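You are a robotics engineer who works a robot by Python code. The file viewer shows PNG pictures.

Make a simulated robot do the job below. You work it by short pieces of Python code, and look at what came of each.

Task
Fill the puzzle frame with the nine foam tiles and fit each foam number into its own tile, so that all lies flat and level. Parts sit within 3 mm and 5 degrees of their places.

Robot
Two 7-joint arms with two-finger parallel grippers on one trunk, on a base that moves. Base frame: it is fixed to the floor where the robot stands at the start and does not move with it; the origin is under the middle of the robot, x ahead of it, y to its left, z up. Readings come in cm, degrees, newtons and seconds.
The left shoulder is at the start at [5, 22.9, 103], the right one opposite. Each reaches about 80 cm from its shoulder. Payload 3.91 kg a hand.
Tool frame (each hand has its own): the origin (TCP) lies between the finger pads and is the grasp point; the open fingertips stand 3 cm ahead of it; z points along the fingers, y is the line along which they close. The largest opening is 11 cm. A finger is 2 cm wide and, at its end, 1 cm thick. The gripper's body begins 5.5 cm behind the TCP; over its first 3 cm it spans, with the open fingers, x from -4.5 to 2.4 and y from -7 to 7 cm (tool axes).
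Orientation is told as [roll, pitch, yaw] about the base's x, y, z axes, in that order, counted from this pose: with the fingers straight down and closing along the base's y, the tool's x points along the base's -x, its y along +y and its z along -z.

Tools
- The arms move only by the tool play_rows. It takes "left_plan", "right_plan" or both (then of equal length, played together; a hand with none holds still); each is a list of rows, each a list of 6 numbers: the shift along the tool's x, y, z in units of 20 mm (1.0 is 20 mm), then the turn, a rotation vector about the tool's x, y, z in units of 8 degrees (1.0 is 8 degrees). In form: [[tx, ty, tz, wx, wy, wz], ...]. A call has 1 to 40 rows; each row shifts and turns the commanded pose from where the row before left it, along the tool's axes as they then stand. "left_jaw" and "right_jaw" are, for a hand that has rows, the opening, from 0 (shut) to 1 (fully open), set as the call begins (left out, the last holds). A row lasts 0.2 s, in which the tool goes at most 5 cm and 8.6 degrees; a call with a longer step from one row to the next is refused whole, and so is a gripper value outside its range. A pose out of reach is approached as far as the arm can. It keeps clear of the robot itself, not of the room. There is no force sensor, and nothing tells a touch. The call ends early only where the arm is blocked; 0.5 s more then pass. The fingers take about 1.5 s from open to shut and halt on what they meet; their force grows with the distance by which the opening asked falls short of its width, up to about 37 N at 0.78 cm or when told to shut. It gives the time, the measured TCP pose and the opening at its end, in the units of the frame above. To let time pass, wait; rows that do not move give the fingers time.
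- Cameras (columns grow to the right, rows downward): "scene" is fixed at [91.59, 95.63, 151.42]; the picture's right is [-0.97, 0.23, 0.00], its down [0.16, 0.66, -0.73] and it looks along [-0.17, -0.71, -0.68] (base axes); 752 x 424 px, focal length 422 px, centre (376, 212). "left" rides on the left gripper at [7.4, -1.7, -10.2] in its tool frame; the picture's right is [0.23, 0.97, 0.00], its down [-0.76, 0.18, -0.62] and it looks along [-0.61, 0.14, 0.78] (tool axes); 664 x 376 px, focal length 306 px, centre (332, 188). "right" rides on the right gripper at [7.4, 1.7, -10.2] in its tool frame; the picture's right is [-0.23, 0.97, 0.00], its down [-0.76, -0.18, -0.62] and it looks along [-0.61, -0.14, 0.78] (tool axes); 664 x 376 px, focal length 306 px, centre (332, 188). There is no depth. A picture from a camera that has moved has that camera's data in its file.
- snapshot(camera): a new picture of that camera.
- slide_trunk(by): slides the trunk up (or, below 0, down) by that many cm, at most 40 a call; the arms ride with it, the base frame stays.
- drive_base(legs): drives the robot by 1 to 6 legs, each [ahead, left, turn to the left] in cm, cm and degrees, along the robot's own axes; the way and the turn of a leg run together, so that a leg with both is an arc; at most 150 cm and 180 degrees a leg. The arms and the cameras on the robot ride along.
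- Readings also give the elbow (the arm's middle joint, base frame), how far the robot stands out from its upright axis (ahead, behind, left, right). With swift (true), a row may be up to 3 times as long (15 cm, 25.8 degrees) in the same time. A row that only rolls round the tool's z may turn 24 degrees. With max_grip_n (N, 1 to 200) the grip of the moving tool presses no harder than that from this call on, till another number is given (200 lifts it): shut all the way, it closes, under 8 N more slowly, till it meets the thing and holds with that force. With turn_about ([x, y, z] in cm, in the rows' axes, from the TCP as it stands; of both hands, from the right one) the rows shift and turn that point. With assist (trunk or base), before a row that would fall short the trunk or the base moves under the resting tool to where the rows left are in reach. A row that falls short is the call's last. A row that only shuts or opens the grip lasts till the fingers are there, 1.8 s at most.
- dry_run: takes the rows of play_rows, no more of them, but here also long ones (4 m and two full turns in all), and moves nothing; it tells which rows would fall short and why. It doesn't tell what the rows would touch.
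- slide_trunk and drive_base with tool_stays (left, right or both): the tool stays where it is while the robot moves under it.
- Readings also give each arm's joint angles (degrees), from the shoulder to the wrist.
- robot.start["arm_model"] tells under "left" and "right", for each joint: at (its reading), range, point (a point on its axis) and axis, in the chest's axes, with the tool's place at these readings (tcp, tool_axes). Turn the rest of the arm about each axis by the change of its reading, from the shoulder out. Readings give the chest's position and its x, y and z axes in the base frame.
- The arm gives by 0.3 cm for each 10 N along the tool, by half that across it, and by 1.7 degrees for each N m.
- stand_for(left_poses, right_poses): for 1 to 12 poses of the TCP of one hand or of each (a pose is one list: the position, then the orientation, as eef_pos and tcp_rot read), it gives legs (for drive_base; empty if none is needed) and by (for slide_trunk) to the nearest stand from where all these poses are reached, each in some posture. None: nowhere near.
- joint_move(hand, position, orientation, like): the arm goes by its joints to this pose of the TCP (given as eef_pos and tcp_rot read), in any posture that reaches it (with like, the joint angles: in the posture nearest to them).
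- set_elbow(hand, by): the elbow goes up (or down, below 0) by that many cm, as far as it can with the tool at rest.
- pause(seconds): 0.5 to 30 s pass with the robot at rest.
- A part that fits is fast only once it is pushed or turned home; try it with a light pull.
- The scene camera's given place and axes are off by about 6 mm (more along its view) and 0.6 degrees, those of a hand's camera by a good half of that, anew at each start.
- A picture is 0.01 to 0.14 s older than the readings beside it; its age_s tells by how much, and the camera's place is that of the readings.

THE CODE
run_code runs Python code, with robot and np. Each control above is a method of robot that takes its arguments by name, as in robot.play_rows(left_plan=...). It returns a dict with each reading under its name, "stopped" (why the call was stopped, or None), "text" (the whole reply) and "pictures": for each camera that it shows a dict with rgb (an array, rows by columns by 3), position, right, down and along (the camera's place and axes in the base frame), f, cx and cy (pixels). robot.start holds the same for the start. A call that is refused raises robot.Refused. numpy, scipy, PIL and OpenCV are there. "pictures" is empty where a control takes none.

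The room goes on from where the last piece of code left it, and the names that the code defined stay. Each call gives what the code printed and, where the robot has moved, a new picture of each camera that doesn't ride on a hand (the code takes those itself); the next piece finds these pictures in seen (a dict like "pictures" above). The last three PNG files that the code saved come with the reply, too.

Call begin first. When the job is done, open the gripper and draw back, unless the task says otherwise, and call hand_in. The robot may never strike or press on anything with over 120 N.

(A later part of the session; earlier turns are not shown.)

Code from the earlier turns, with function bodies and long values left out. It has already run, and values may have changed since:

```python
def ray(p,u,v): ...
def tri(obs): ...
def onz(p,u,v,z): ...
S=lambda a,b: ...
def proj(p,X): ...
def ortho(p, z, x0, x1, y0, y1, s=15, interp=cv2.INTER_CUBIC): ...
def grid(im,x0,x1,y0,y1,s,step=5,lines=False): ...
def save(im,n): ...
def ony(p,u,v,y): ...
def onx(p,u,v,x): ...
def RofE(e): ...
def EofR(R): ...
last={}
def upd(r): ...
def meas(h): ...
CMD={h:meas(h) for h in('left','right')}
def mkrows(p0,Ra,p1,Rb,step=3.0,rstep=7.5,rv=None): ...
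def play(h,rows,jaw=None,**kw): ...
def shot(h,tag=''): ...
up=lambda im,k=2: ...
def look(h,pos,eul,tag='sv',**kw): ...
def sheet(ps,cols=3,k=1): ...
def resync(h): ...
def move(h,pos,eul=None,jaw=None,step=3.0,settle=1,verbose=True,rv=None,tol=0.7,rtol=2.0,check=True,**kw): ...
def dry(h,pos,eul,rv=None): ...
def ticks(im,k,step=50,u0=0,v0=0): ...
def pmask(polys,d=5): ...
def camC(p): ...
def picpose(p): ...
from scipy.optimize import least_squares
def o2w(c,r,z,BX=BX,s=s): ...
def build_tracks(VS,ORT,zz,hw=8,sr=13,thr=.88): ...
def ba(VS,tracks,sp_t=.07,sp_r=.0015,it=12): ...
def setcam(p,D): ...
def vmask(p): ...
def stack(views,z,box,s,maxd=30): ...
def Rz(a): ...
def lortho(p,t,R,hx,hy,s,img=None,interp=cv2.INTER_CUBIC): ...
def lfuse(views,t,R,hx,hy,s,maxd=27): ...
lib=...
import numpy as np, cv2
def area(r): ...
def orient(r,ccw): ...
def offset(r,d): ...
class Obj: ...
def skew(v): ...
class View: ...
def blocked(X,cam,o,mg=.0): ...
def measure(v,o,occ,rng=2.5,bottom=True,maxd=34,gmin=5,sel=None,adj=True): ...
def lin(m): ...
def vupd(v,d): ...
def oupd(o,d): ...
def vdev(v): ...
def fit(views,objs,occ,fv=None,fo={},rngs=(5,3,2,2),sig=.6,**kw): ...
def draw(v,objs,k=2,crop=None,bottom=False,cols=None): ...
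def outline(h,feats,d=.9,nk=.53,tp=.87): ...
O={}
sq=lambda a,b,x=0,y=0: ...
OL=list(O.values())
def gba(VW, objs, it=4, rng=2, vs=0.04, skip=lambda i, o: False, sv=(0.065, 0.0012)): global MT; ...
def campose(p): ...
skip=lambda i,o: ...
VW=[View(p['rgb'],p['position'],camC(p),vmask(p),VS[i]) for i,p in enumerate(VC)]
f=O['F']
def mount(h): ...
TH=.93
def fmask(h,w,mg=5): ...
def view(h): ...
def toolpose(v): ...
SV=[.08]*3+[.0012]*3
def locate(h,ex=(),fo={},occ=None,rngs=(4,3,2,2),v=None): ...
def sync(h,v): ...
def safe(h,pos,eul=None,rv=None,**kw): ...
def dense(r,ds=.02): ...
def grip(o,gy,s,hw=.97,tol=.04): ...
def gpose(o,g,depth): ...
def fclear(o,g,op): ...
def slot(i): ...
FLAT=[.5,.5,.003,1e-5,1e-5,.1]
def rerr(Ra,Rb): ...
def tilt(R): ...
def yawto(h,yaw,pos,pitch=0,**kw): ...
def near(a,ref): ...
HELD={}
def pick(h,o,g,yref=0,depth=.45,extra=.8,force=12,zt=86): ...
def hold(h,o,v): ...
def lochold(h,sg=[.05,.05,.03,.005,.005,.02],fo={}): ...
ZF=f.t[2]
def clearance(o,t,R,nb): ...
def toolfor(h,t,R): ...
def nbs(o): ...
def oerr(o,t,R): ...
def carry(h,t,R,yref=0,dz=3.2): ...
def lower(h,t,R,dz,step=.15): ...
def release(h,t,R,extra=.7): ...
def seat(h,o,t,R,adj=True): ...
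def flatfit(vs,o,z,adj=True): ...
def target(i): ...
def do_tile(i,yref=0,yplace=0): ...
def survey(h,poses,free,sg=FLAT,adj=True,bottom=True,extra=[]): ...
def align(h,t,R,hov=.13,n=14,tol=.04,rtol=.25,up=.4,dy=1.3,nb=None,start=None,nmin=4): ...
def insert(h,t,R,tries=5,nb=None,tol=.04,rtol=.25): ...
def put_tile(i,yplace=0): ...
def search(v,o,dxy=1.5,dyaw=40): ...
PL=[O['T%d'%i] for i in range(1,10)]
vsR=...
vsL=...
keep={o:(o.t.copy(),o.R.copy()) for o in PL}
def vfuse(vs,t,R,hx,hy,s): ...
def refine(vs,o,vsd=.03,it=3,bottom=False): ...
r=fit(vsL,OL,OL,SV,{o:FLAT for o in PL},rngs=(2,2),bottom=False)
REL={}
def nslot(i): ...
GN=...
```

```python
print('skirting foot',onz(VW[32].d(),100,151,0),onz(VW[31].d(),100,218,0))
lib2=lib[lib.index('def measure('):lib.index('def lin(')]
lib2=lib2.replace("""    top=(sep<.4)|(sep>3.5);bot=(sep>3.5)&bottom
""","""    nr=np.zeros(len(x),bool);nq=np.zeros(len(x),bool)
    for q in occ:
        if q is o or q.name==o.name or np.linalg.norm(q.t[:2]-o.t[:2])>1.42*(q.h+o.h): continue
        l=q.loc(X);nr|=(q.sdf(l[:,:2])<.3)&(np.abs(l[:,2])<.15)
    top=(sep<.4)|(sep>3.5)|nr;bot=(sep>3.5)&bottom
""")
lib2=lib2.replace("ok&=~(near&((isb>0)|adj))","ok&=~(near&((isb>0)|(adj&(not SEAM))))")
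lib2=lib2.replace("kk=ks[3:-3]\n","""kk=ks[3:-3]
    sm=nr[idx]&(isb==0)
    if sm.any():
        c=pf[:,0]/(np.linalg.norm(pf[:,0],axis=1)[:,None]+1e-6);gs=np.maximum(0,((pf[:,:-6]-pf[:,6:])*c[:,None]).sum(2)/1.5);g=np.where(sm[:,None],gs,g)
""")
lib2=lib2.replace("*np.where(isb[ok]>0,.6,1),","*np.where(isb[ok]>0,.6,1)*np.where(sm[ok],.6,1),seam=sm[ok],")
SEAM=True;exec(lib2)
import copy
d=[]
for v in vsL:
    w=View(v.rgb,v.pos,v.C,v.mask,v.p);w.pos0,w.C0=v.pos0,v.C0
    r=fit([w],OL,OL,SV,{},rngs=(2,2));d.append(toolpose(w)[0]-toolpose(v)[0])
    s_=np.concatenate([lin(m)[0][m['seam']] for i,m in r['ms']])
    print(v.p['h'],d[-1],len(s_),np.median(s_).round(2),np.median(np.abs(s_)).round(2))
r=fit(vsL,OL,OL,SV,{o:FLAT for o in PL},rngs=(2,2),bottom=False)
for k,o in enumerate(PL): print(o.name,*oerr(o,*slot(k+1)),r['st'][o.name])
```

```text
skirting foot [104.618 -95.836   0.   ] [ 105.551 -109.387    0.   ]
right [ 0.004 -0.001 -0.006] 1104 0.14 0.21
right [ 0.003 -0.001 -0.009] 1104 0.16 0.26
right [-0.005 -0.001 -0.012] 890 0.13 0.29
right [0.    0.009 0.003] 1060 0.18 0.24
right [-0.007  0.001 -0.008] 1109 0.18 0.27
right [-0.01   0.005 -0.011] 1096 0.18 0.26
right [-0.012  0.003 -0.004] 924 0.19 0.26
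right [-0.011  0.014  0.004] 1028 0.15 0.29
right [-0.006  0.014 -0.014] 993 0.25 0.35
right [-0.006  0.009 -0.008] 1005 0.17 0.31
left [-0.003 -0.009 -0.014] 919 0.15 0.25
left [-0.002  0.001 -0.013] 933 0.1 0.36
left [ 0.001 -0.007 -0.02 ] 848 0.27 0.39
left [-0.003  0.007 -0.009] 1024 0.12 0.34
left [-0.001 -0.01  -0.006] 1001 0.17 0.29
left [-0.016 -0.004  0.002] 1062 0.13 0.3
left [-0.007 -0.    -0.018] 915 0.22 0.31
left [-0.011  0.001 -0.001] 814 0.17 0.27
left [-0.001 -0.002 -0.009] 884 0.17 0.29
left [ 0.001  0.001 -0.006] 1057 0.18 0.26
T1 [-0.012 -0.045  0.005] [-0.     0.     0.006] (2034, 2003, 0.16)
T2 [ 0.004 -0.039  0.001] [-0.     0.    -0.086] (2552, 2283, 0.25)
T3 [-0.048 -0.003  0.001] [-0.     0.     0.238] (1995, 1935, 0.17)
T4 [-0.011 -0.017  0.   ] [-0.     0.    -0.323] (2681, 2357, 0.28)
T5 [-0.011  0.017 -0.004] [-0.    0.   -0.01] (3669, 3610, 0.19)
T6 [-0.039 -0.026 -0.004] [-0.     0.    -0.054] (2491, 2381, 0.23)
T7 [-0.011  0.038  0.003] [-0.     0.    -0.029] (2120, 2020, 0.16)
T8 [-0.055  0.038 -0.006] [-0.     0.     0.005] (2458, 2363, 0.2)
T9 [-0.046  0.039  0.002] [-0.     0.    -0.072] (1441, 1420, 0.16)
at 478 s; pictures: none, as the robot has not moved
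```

```python
TIGHT=[.1,.1,.004,.002,.002,.03];LOOSE=[.15,.15,.1,.03,.03,.03]
def lochold(h,sg=None,fo={}):
    o,t,Rr=HELD[h];v=view(h);p,R=toolpose(v);o.t=p+R@t;o.R=R@Rr;oth=[q for q in OL if q is not o]
    r1=fit([v],oth,OL,SV,{},rngs=(4,3));p,R=toolpose(v);o.t=p+R@t;o.R=R@Rr
    r1=fit([v],oth,OL,SV,fo,rngs=(2,2));p,R=toolpose(v);o.t=p+R@t;o.R=R@Rr
    r2=fit([v],[o],OL,None,{o:LOOSE},rngs=(3,2,2));v.loose=(R.T@(o.t-p),R.T@o.R,r2['st'].get(o.name));o.t=p+R@t;o.R=R@Rr
    r2=fit([v],[o],OL,None,{o:TIGHT},rngs=(3,2,2));r1['st'].update(r2['st']);v.res=r1;v.tool=(p,R);v.tight=(R.T@(o.t-p),R.T@o.R);return v
def hold(h,o,v):
    p,R=v.tool;t,Rr=R.T@(o.t-p),R.T@o.R
    if h in HELD and hasattr(v,'tight'): t[2]=HELD[h][1][2]
    HELD[h]=(o,t,Rr)
def lower(h,t,R,dz,step=1,ref=None):
    o=HELD[h][0];move(h,CMD[h][0]-[0,0,dz],step=step,settle=2,verbose=False)
    v=lochold(h);e,er=oerr(o,t,R);v.slip=(v.loose[0]-ref.loose[0],rerr(v.loose[1],ref.loose[1]))
    print(' lowered',e,er,'tips over top',round(v.tool[0][2]-3-t[2],3),'slip',v.slip[0],v.slip[1].round(1),v.res['st'].get(o.name));return v,e,er
def insertN(h,t,R,T,tries=4):
    o=HELD[h][0];start=None
    for k in range(tries):
        v0,ok=align(h,t,R,start=start,nb=[T],tol=.035,rtol=.45);start=CMD[h]
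        if not ok: continue
        print(' loose vs tight',v0.loose[0]-v0.tight[0],rerr(v0.loose[1],v0.tight[1]).round(1),v0.loose[2],'cam sd',v0.res['sd'][:3])
        gap=o.t[2]-t[2]-TH
        v,e,er=lower(h,t,R,gap+.2,ref=v0)
        if np.abs(v.slip[1]).max()>2.5 or np.abs(v.slip[0]).max()>.1: print(' slipped');return v,False
        if e[2]<TH-.09:
            tip=v.tool[0][2]-3-t[2]
            if tip>.13: v,e,er=lower(h,t,R,max(.12,tip-.06),ref=v0)
            if np.abs(v.slip[1]).max()>2.5 or np.abs(v.slip[0]).max()>.12: print(' slipped');return v,False
            if e[2]<TH-.24: return v,True
        print(' not engaged, retry')
    return v0,False
def put_num(i):
    o=O['N%d'%i];h,gy,s_=GN[i];t,R=nslot(i);carry(h,t,R,gy);v,ok=insertN(h,t,R,O['T%d'%i])
    if ok:
        v,e,er=release(h,t,R)
        if e[2]<.2 and np.abs(er[:2]).max()<4: print('flat',flatfit([v],o,ZF),oerr(o,t,R))
        else: ok=False
    save(np.vstack([draw(v,OL,3,(0,0,660,250)),draw(v,[],3,(0,0,660,250))]),'o.png');print('OK' if ok else 'NOT OK');return v,ok
def do_num(i,yref=None):
    o=O['N%d'%i];h,gy,s_=GN[i];g=grip(o,gy,s_);HELD.pop(h,None)
    v=pick(h,o,g,yref=near(o.yaw+gy,-60) if yref is None else yref,depth=.42,extra=1.0,force=10)
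    save(draw(v,OL,3,(0,0,660,250)),'a.png');print(' loose',v.loose[0]-v.tight[0],rerr(v.loose[1],v.tight[1]).round(1),v.loose[2])
    assert abs(last[h+'_width']-g['w'])<.3 and v.res['st'][o.name][1]>.6*v.res['st'][o.name][0]
    return put_num(i)
v,ok=do_num(5)
```

```text
seen [67.615 50.577 76.975] 0.65 (100, 90, 0.29) w 5.6
finger room {'N5': 0.5}
 above [ 0.041 -0.002  0.915] [-0.064 -0.156 -0.302]
 down [-0.19   0.032  0.175] [ 0.058 -0.116 -0.165]
 down [ 0.066  0.153 -0.089] [0.175 0.379 0.325]
 shut w 4.58 of 4.54 moved [ 0.131 -0.168  0.009] 0.68 [-0.051  0.071] (85, 62, 0.4)
 in hand [-0.071  0.028  2.599] slip [-0.014  0.005  0.   ] [0.003 0.029 0.027] (85, 65, 0.26) w 4.58
 loose [-0.001  0.002 -0.018] [ 0.6  2.2 -0.7] (85, 80, 0.16)
 hover failed [[0.02, -0.05, 0.01, 0.35], [-0.06, -0.05, -0.06, 0.04], [0.05, -0.06, -0.09, 0.11], [0.05, -0.07, 0.0, 0.17], [0.01, 0.06, -0.02, -0.28], [0.03, 0.07, -0.01, 0.27], [0.01, -0.02, 0.06, 0.51], [0.05, -0.01, -0.0, -0.11], [0.05, -0.01, -0.0, -0.08], [-0.05, 0.02, 0.01, 0.23], [-0.04, 0.01, 0.02, 0.21], [-0.07, -0.06, 0.02, -0.01], [0.04, -0.02, -0.04, -0.45], [0.06, -0.01, -0.02, 0.23]] [ 0.027 -0.06   0.229]
 hover [[-0.02, 0.01, 0.05, 0.17], [-0.01, 0.02, 0.01, -0.08]] [-0.058 -0.013 -0.076] {'T5': 0.069} (60, 44, 0.45)
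 loose vs tight [-0.006  0.009  0.039] [ 1.8 -1.7  0.8] (61, 53, 0.23) cam sd [0.009 0.01  0.003]
 lowered [-0.018  0.023  0.709] [-0.058 -0.011 -0.208] tips over top 0.308 slip [ 0.014 -0.004 -0.011] [-0.2 -0.4 -0.2] (60, 39, 0.46)
 lowered [-0.014  0.022  0.447] [-0.095 -0.031 -0.093] tips over top 0.046 slip [ 0.028 -0.017 -0.029] [-1.  -0.4 -0.6] (60, 38, 0.4)
SEAT N5 [-0.016  0.036  0.048] [0.381 0.079 0.271] (93, 93, 0.12) [0.012 0.036 0.078]
flat (93, 93, 0.12) (array([-0.011,  0.016,  0.004]), array([0.   , 0.   , 0.319]))
OK
at 516 s; pictures: scene, a.png, o.png
```

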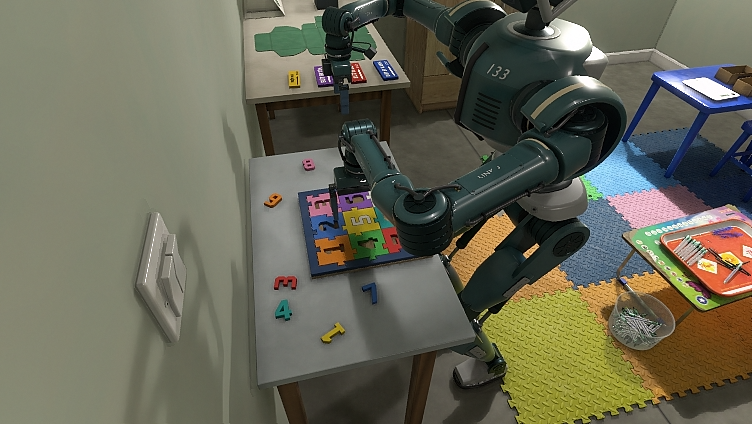

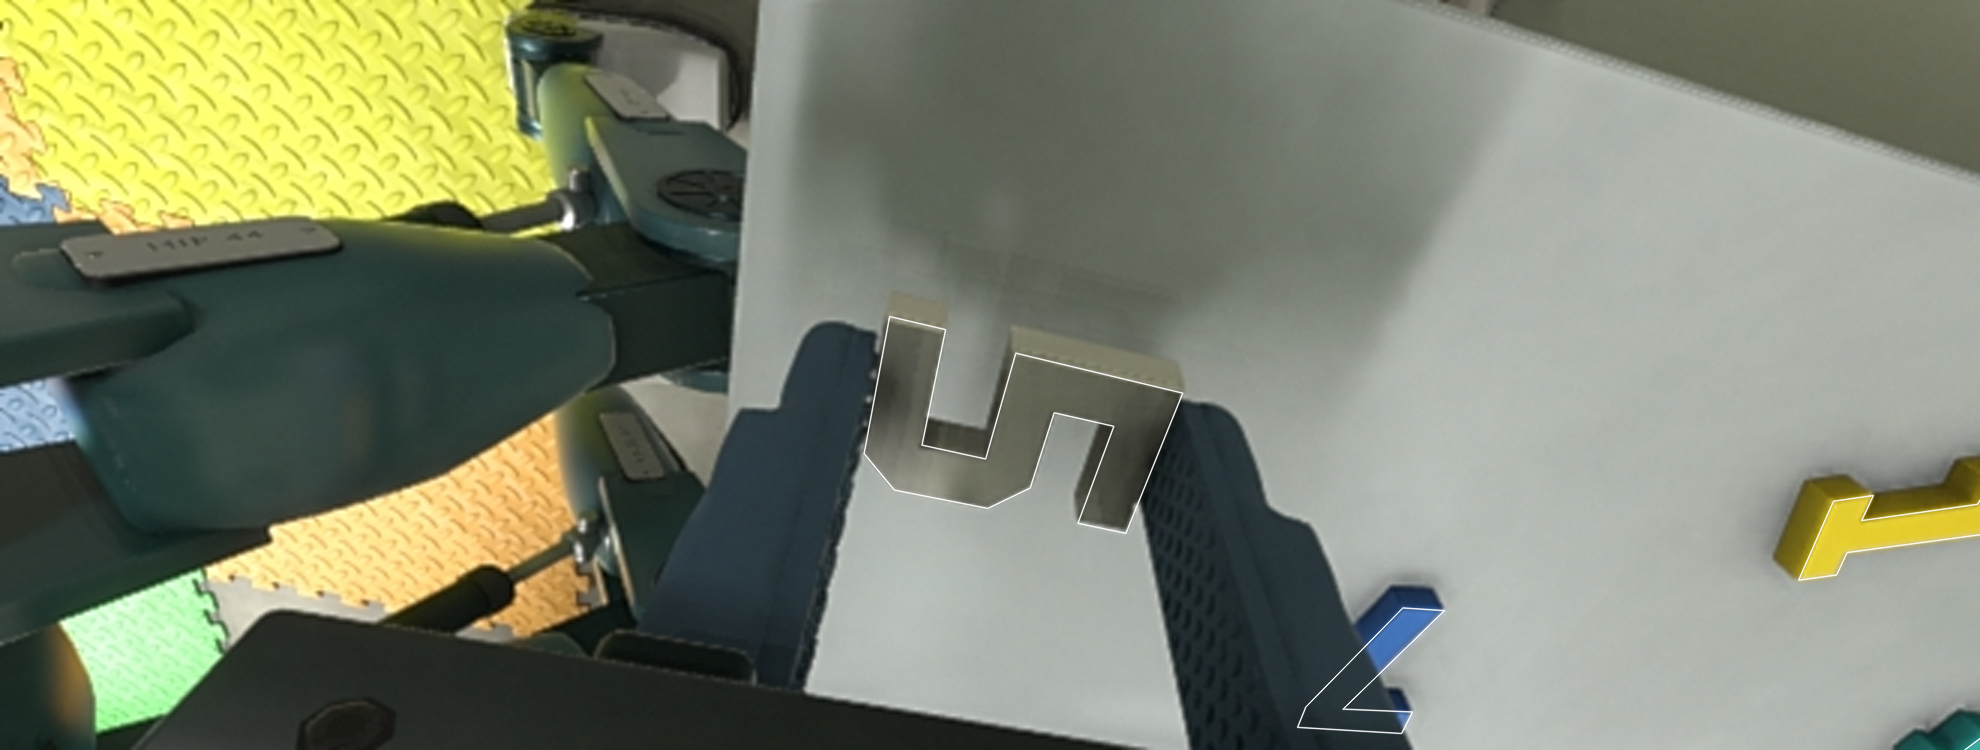

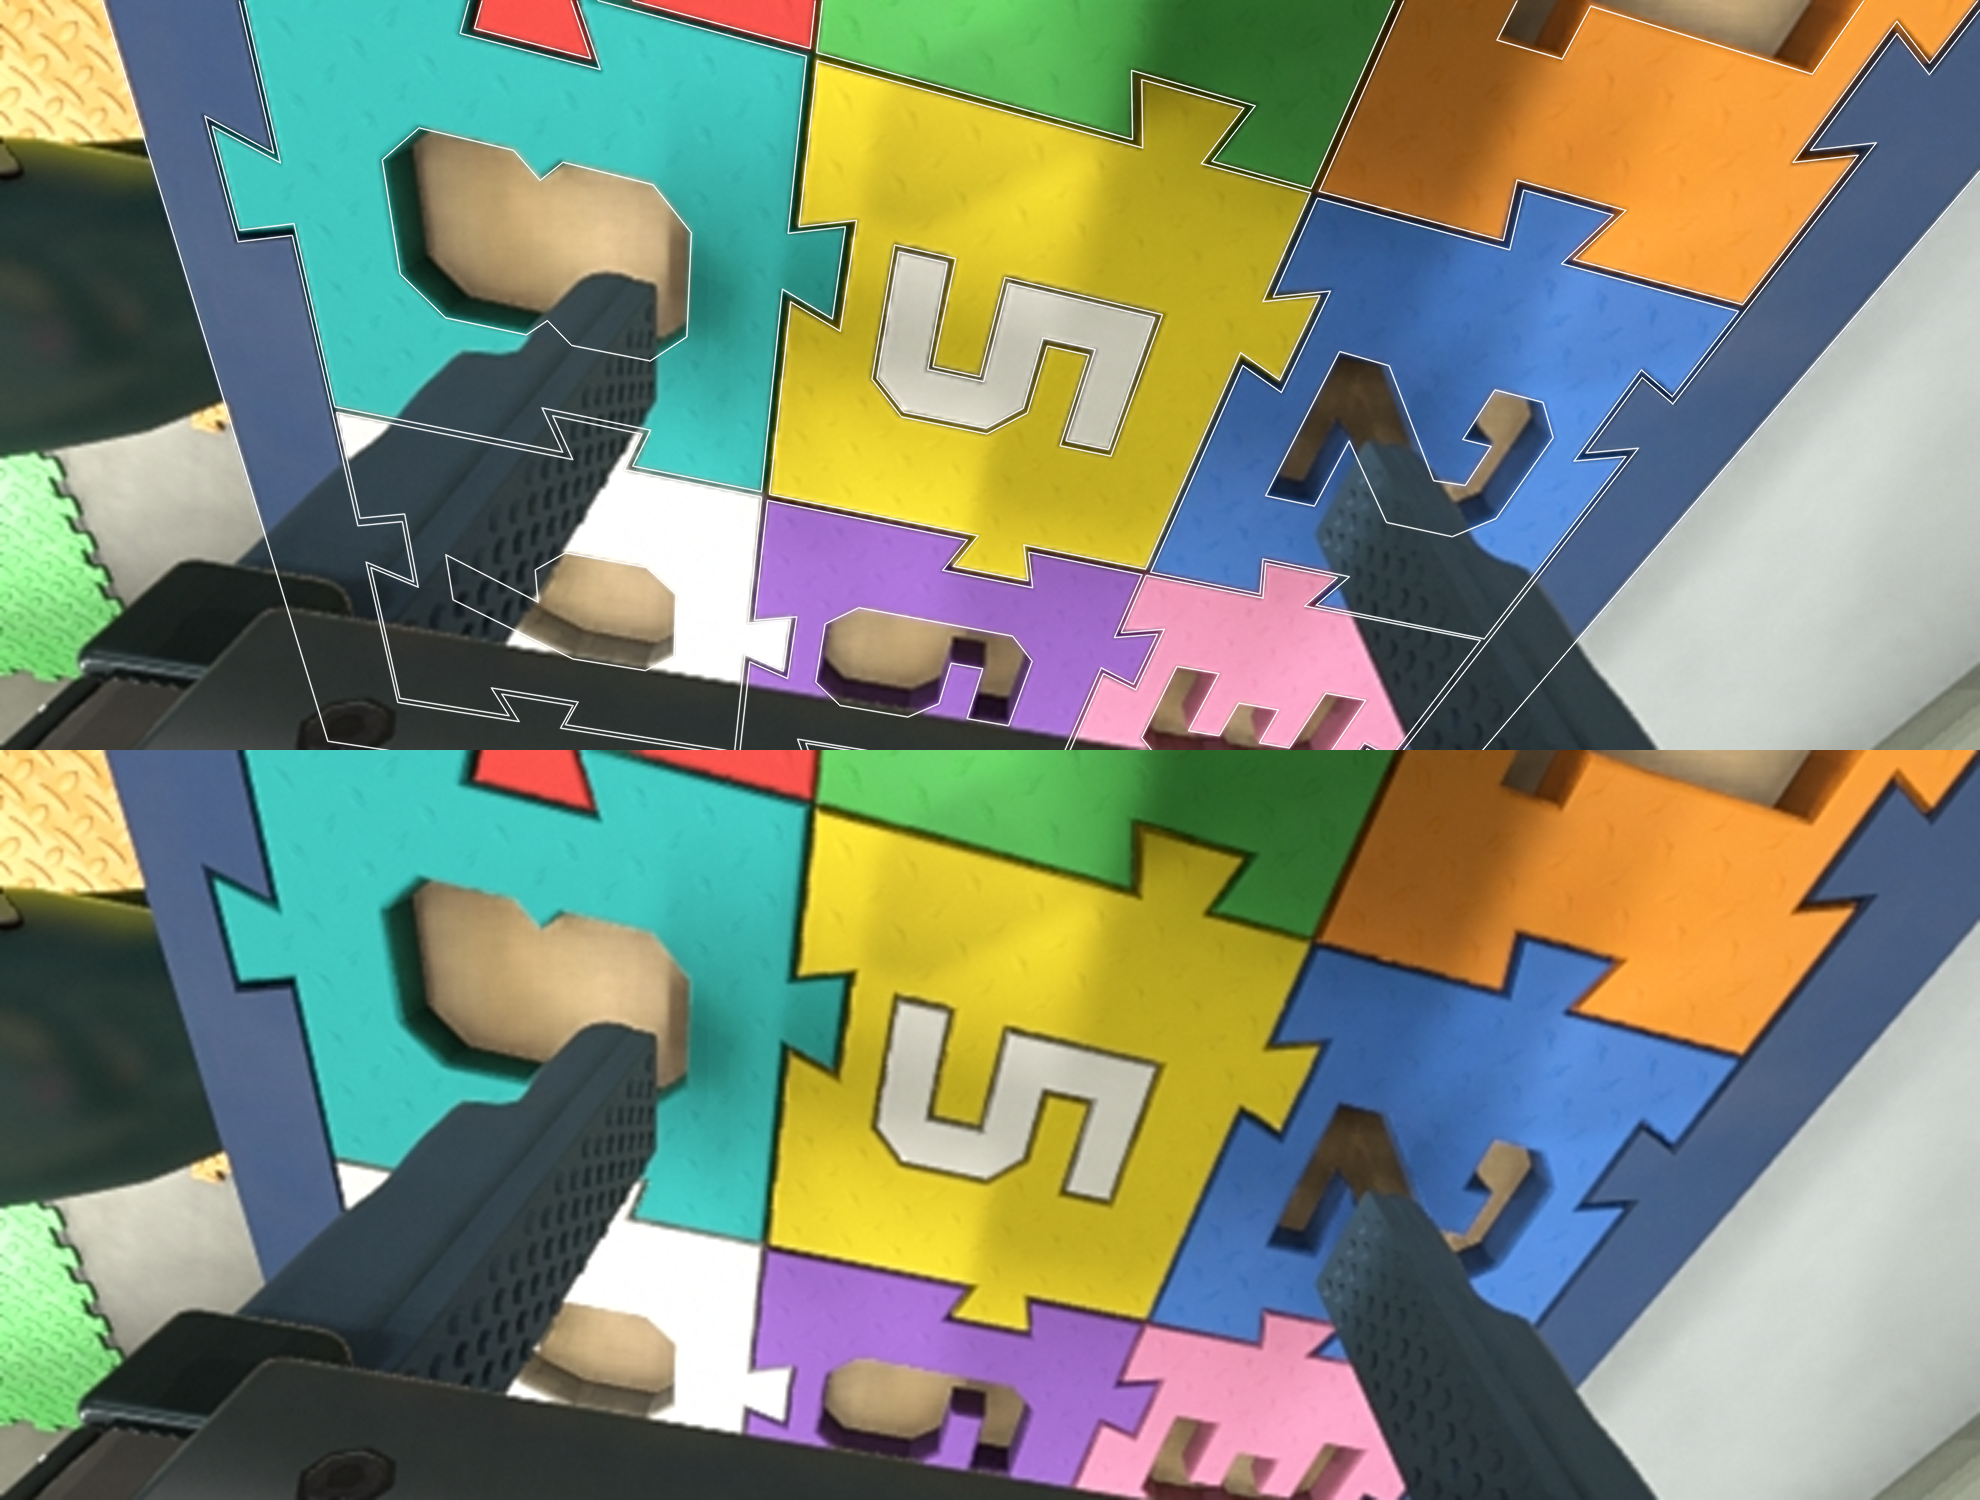

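```python
v,ok=do_num(1);save(draw(v,[],2,(0,0,660,250)),'b.png')
if ok: v,ok=do_num(7)
move('left',CMD['left'][0]+[0,0,3],verbose=False)
yawto('left',0,[80,32,87])
print(dry('left',[77.7,29.8,81],[0,0,90.3])['text'])
```

```text
seen [89.322 50.948 76.975] 25.22 (68, 59, 0.31) w 5.6
finger room {'N1': 0.5}
 above [0.082 0.116 0.829] [-0.203  0.054  0.182]
 above [ 0.043 -0.034  1.281] [ 0.333 -0.095  0.257]
 down [-0.044  0.057  0.045] [-0.146  0.133  0.001]
 shut w 4.58 of 4.52 moved [-0.022  0.001  0.006] 24.81 [-0.086 -0.024] (57, 43, 0.28)
 in hand [0.2   0.021 2.659] slip [-0.007 -0.002  0.   ] [ 0.003  0.    -0.359] (57, 42, 0.44) w 4.58
 loose [-0.091  0.012  0.11 ] [1.1 2.6 0.3] (57, 47, 0.32)
 hover [[-0.03, 0.01, 0.01, -0.65], [-0.04, 0.08, 0.01, 0.13], [-0.0, -0.04, -0.05, -0.18], [0.02, 0.0, -0.01, -0.13]] [-0.078  0.214 -0.13 ] {'T1': 0.08} (40, 30, 0.22)
 loose vs tight [ 0.021 -0.008 -0.02 ] [ 0.2 -1.9  0.3] (40, 35, 0.2) cam sd [0.01  0.011 0.005]
 lowered [-0.076  0.026  0.743] [-0.089  0.179 -0.193] tips over top 0.402 slip [-0.004 -0.01   0.007] [ 0.  -0.1 -0. ] (40, 32, 0.23)
 lowered [0.027 0.026 0.423] [-0.043  0.22  -0.434] tips over top 0.081 slip [ 0.005 -0.006 -0.004] [-0.2 -0.4 -0.2] (40, 33, 0.36)
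SEAT N1 [-0.001  0.016  0.047] [ 2.216  0.306 -0.235] (59, 59, 0.12) [0.014 0.041 0.092]
flat (59, 59, 0.21) (array([ 0.002, -0.003, -0.005]), array([-0.  ,  0.  , -0.07]))
OK
seen [79.644 43.356 76.975] -79.74 (84, 72, 0.26) w 5.57
finger room {'N7': 0.5}
 above [-0.005  0.056  0.995] [ 0.128 -0.002  0.091]
 down [-0.01  -0.003 -0.038] [0.17  0.11  0.057]
 shut w 4.57 of 4.56 moved [-0.013 -0.018  0.   ] -79.75 [-0.013  0.003] (80, 55, 0.37)
 in hand [-0.527 -0.012  2.547] slip [-0.022  0.009  0.   ] [ 0.001  0.014 -0.602] (80, 48, 0.5) w 4.57
 loose [-0.086  0.014  0.083] [-0.9  2.4 -0.4] (80, 64, 0.29)
Traceback (most recent call last):
  File "code44", line 3, in <module>
    if ok: v,ok=do_num(7)
                ~~~~~~^^^
  File "code43", line 44, in do_num
    assert abs(last[h+'_width']-g['w'])<.3 and v.res['st'][o.name][1]>.6*v.res['st'][o.name][0]
           ^^^^^^^^^^^^^^^^^^^^^^^^^^^^^^^^^^^^^^^^^^^^^^^^^^^^^^^^^^^^^^^^^^^^^^^^^^^^^^^^^^^^
AssertionError
at 548 s; pictures: scene, o.png, b.png, a.png
```

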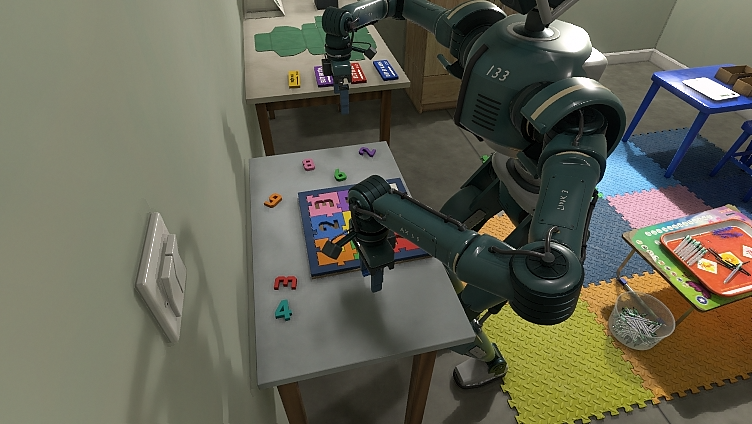

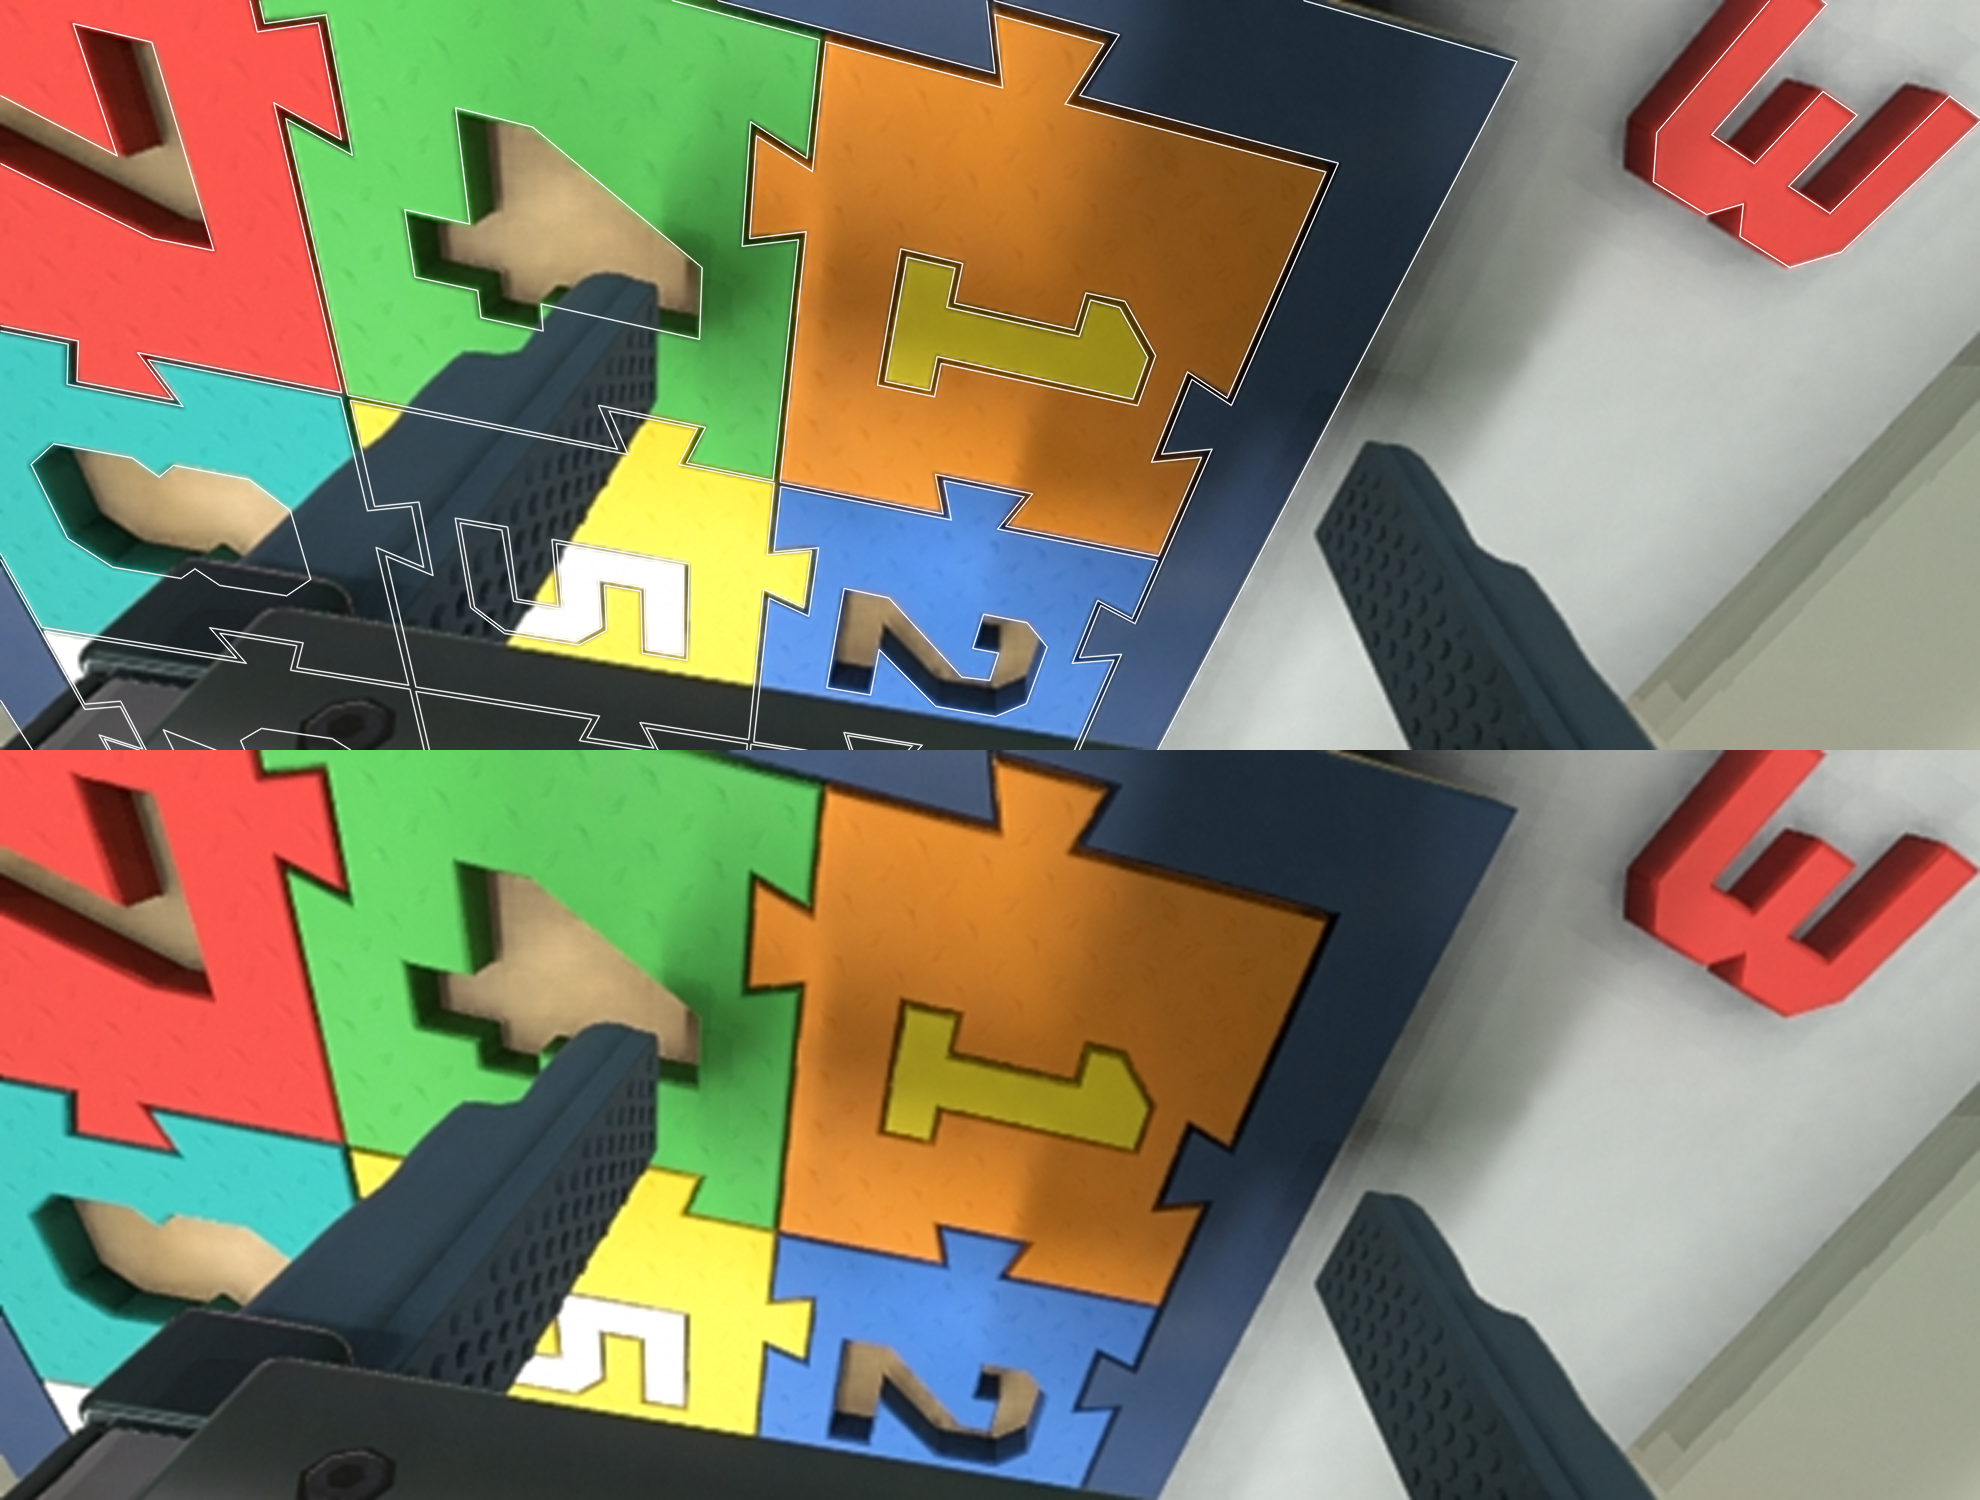

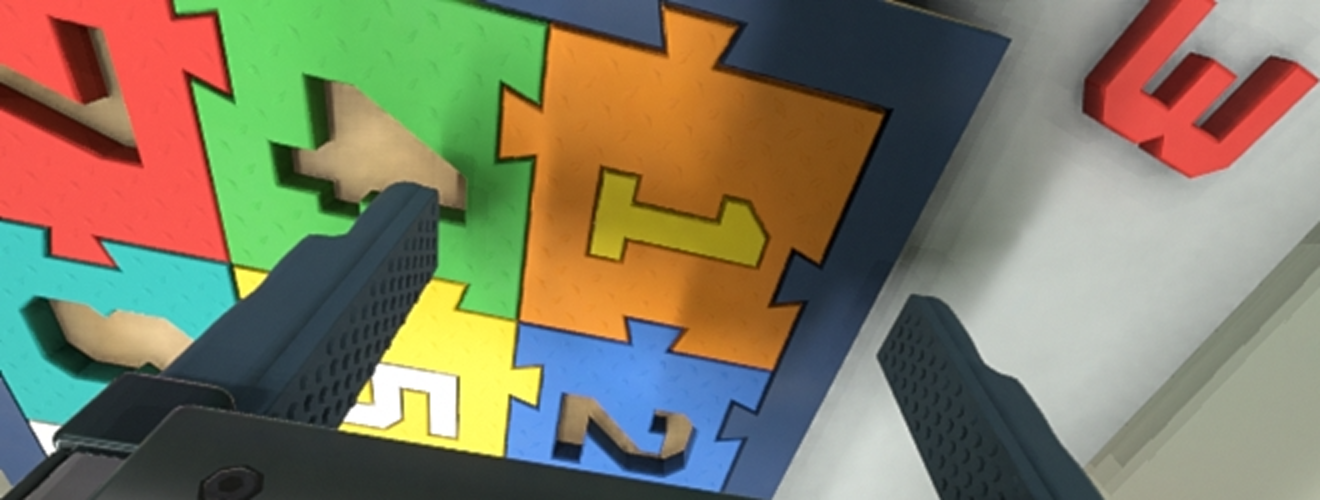

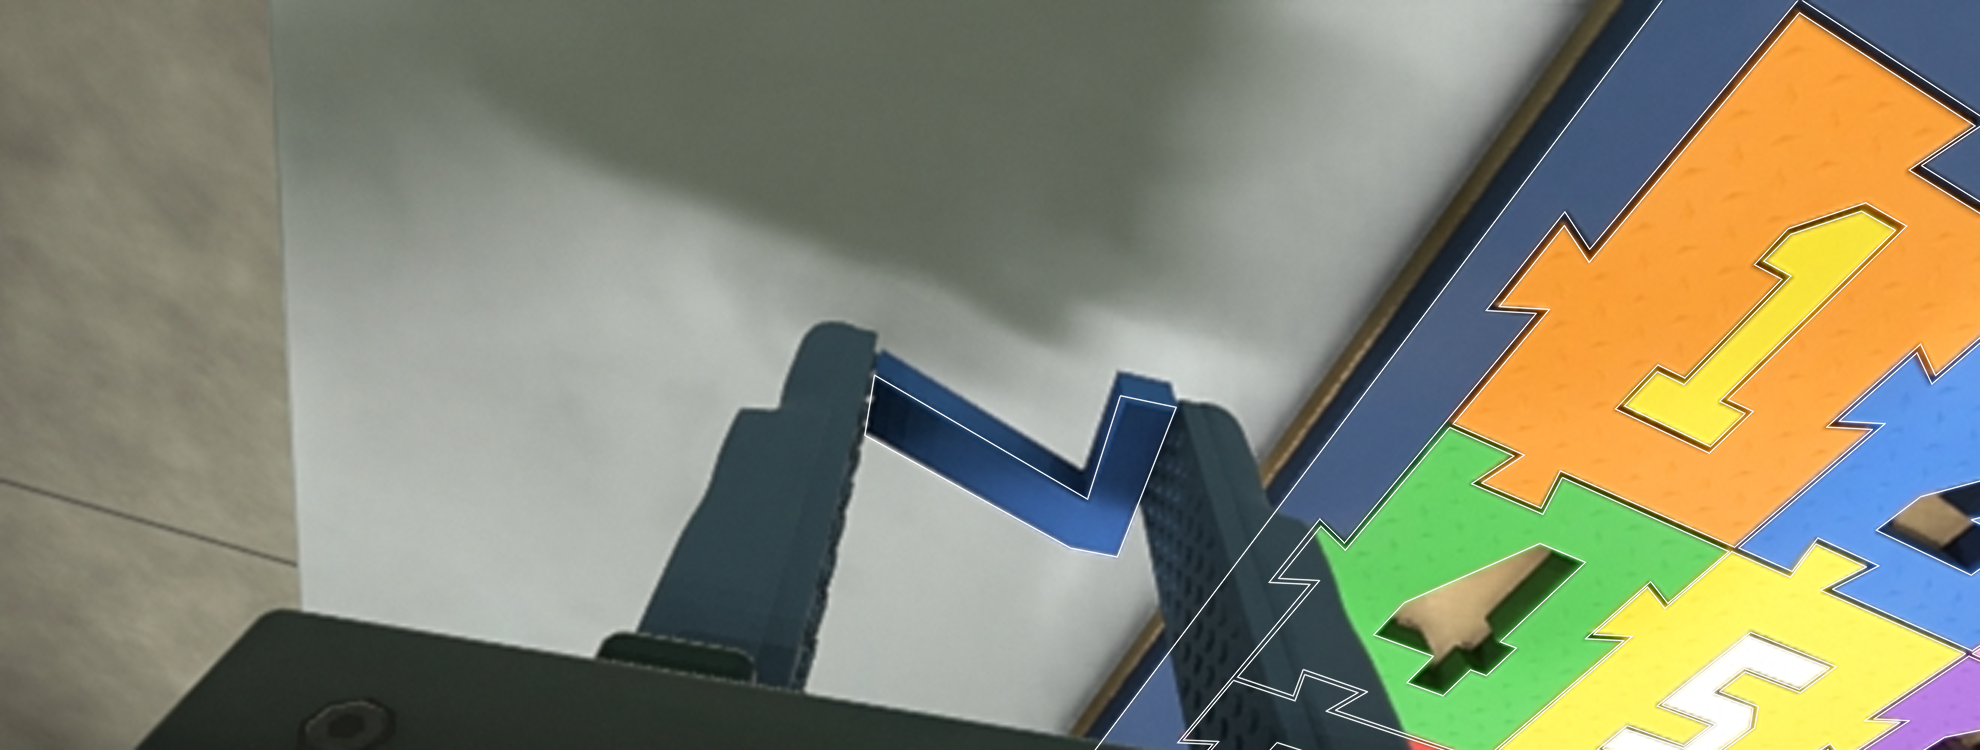

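```python
def do_num(i,yref=None):
    o=O['N%d'%i];h,gy,s_=GN[i];g=grip(o,gy,s_);HELD.pop(h,None)
    v=pick(h,o,g,yref=near(o.yaw+gy,-60) if yref is None else yref,depth=.42,extra=1.0,force=10)
    save(draw(v,OL,3,(0,0,660,250)),'a.png');print(' loose',v.loose[0]-v.tight[0],rerr(v.loose[1],v.tight[1]).round(1),v.loose[2])
    assert abs(last[h+'_width']-g['w'])<.3 and v.res['st'][o.name][1]>.5*v.res['st'][o.name][0] and np.abs(rerr(v.loose[1],v.tight[1])).max()<4.5
    return put_num(i)
v,ok=put_num(7)
move('left',CMD['left'][0]+[0,0,3],verbose=False)
yawto('left',0,[80,32,87])
print(dry('left',[77.7,29.8,81],[0,0,90.3])['text'])
```

```text
hover [[0.01, 0.03, -0.02, -0.06], [0.02, 0.04, -0.01, -0.03], [0.01, 0.01, -0.05, 0.01], [0.03, 0.03, -0.02, -0.18]] [-0.138 -0.243 -0.178] {'T7': 0.049} (51, 36, 0.34)
 loose vs tight [-0.042  0.001  0.023] [-1.2  1.6 -0.4] (56, 45, 0.33) cam sd [0.011 0.013 0.008]
 lowered [0.026 0.013 0.836] [-0.082 -0.235 -0.011] tips over top 0.381 slip [-0.008  0.001  0.003] [ 0.   0.2 -0.1] (51, 35, 0.39)
 lowered [ 0.02  -0.008  0.518] [-0.112 -0.298  0.218] tips over top 0.063 slip [-0.016  0.003  0.003] [ 0.   0.4 -0.2] (51, 43, 0.47)
SEAT N7 [ 0.02  -0.03   0.009] [ 0.022 -0.051  0.093] (2, 2, 0.08) [0.3   0.148 0.28 ]
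flat (70, 63, 0.29) (array([ 0.014, -0.001, -0.003]), array([0.   , 0.   , 0.044]))
OK
left at [80.06 32.16 87.12] [-0.1, -0.2, 0.0] err [0.06 0.16 0.12] [-0.1 -0.2 -0. ] w 10.98 t 564.7
every row is in reach
at 565 s; pictures: scene, o.png
```

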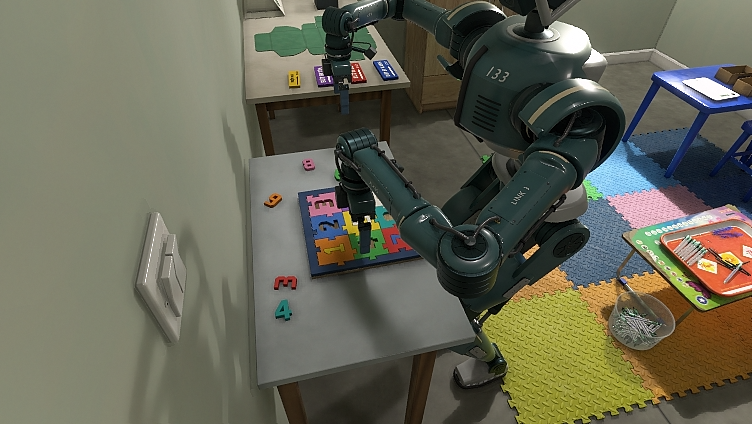

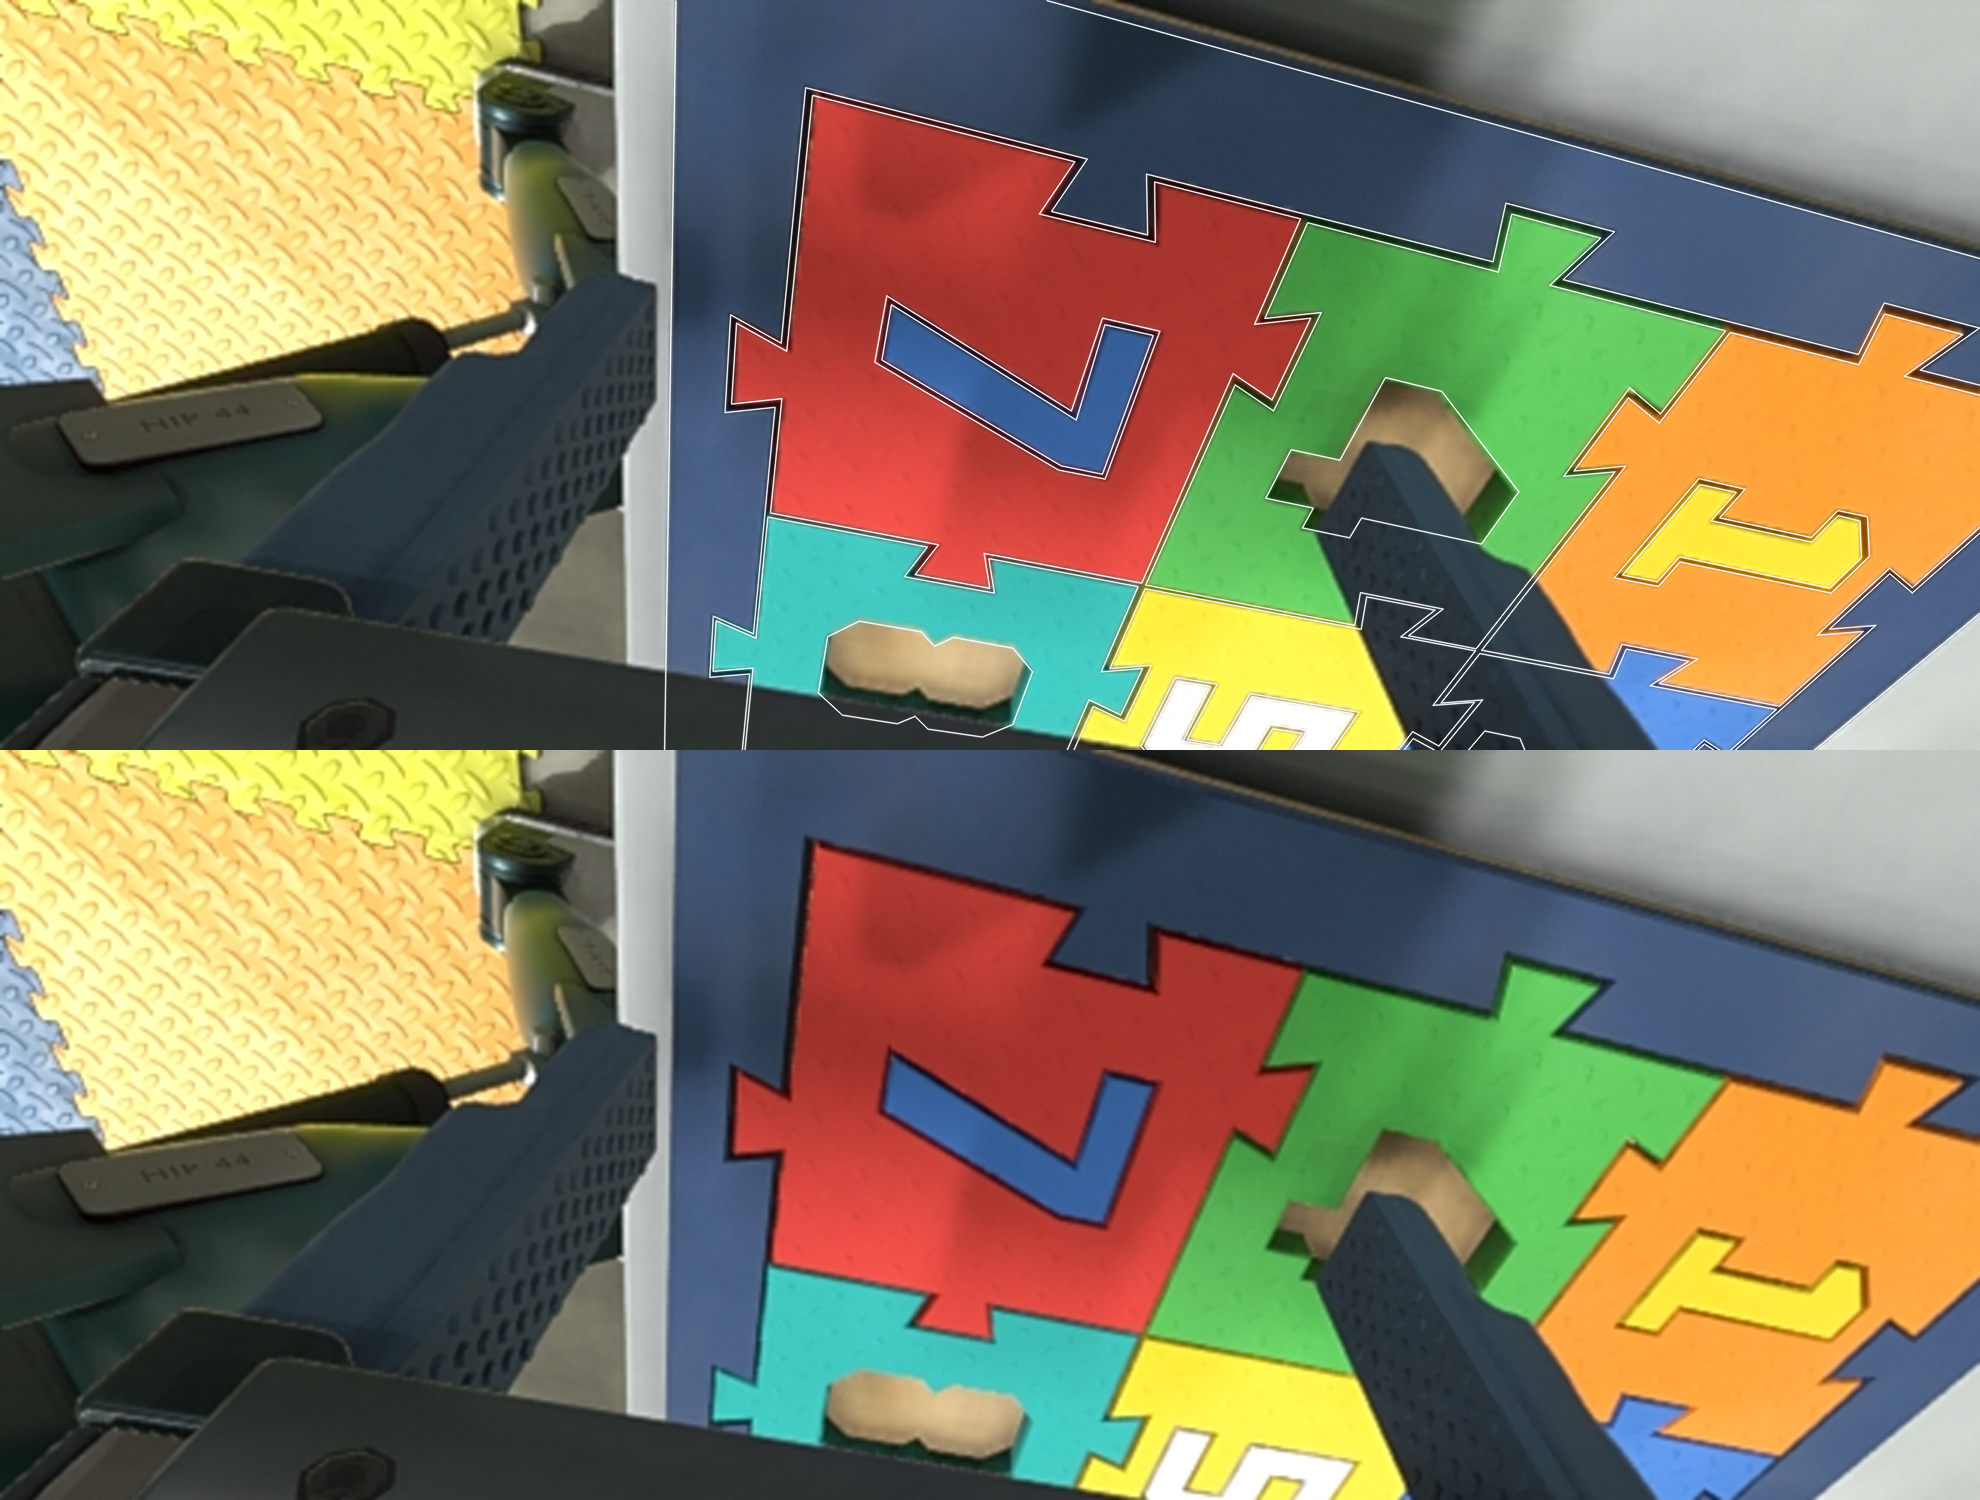

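```python
def seat(h,o,t,R,adj=True):
    v=locate(h,ex=[o]);best=None;t0_,R0_=o.t.copy(),Rz(o.yaw)
    for dz in (0,.25,.5):
        o.t=np.r_[t0_[:2],t[2]+dz];o.R=R0_.copy()
        try: r=fit([v],[o],OL,None,{o:[.3,.3,.3,.05,.05,.05]},rngs=(3,2,2),adj=adj,bottom=False)
        except Exception: continue
        st=r['st'].get(o.name,(0,0,9));sc=st[1]
        if best is None or sc>best[0]*1.1: best=(sc,o.t.copy(),o.R.copy(),st,r['sd'])
    o.t,o.R=best[1:3];e,er=oerr(o,t,R);print('SEAT',o.name,e,er,best[3],best[4][:3]);return v,e,er
v,ok=do_num(4);save(draw(v,[],2,(0,0,660,250)),'b.png')
if ok: v,ok=do_num(3)
```

```text
seen [98.196 43.433 76.975] -88.62 (90, 78, 0.33) w 5.64
finger room {'N4': 0.5}
 above [ 0.047 -0.119  1.002] [-0.117  0.07   0.023]
 above [-0.038  0.007  1.193] [ 0.041 -0.059  0.009]
 down [ 0.04   0.047 -0.039] [ 0.002 -0.049  0.11 ]
 shut w 4.56 of 4.59 moved [0.009 0.007 0.014] -89.01 [ 0.025 -0.119] (82, 59, 0.42)
 in hand [-0.557  0.056  2.507] slip [-0.023  0.008  0.   ] [-0.001 -0.001 -0.35 ] (82, 68, 0.22) w 4.56
 loose [-0.043  0.008  0.067] [-0.3 -0.5 -0.3] (80, 69, 0.18)
 hover [[0.09, -0.13, -0.02, -0.09], [0.05, 0.06, -0.01, -0.05], [0.02, 0.02, -0.01, -0.06], [0.02, 0.06, -0.01, -0.55], [-0.11, 0.05, 0.01, 0.38], [-0.0, 0.02, 0.01, -0.01]] [ 0.162  0.084 -0.013] {'T4': 0.079} (63, 48, 0.32)
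 loose vs tight [ 0.012 -0.021 -0.003] [-1.3 -0.8 -0.8] (65, 54, 0.28) cam sd [0.008 0.01  0.003]
 lowered [-0.065  0.013  0.704] [0.186 0.053 0.719] tips over top 0.211 slip [-0.012  0.009  0.006] [ 0.3  0.3 -0.1] (62, 41, 0.34)
 lowered [ 0.043 -0.025  0.556] [0.148 0.098 0.237] tips over top 0.063 slip [ 0.006 -0.002 -0.005] [0.8 0.5 0.4] (63, 51, 0.33)
SEAT N4 [ 0.073 -0.11   0.382] [ 1.871 -0.868 -0.301] (70, 55, 0.19) [0.012 0.038 0.074]
NOT OK
at 590 s; pictures: scene, a.png, o.png, b.png
```

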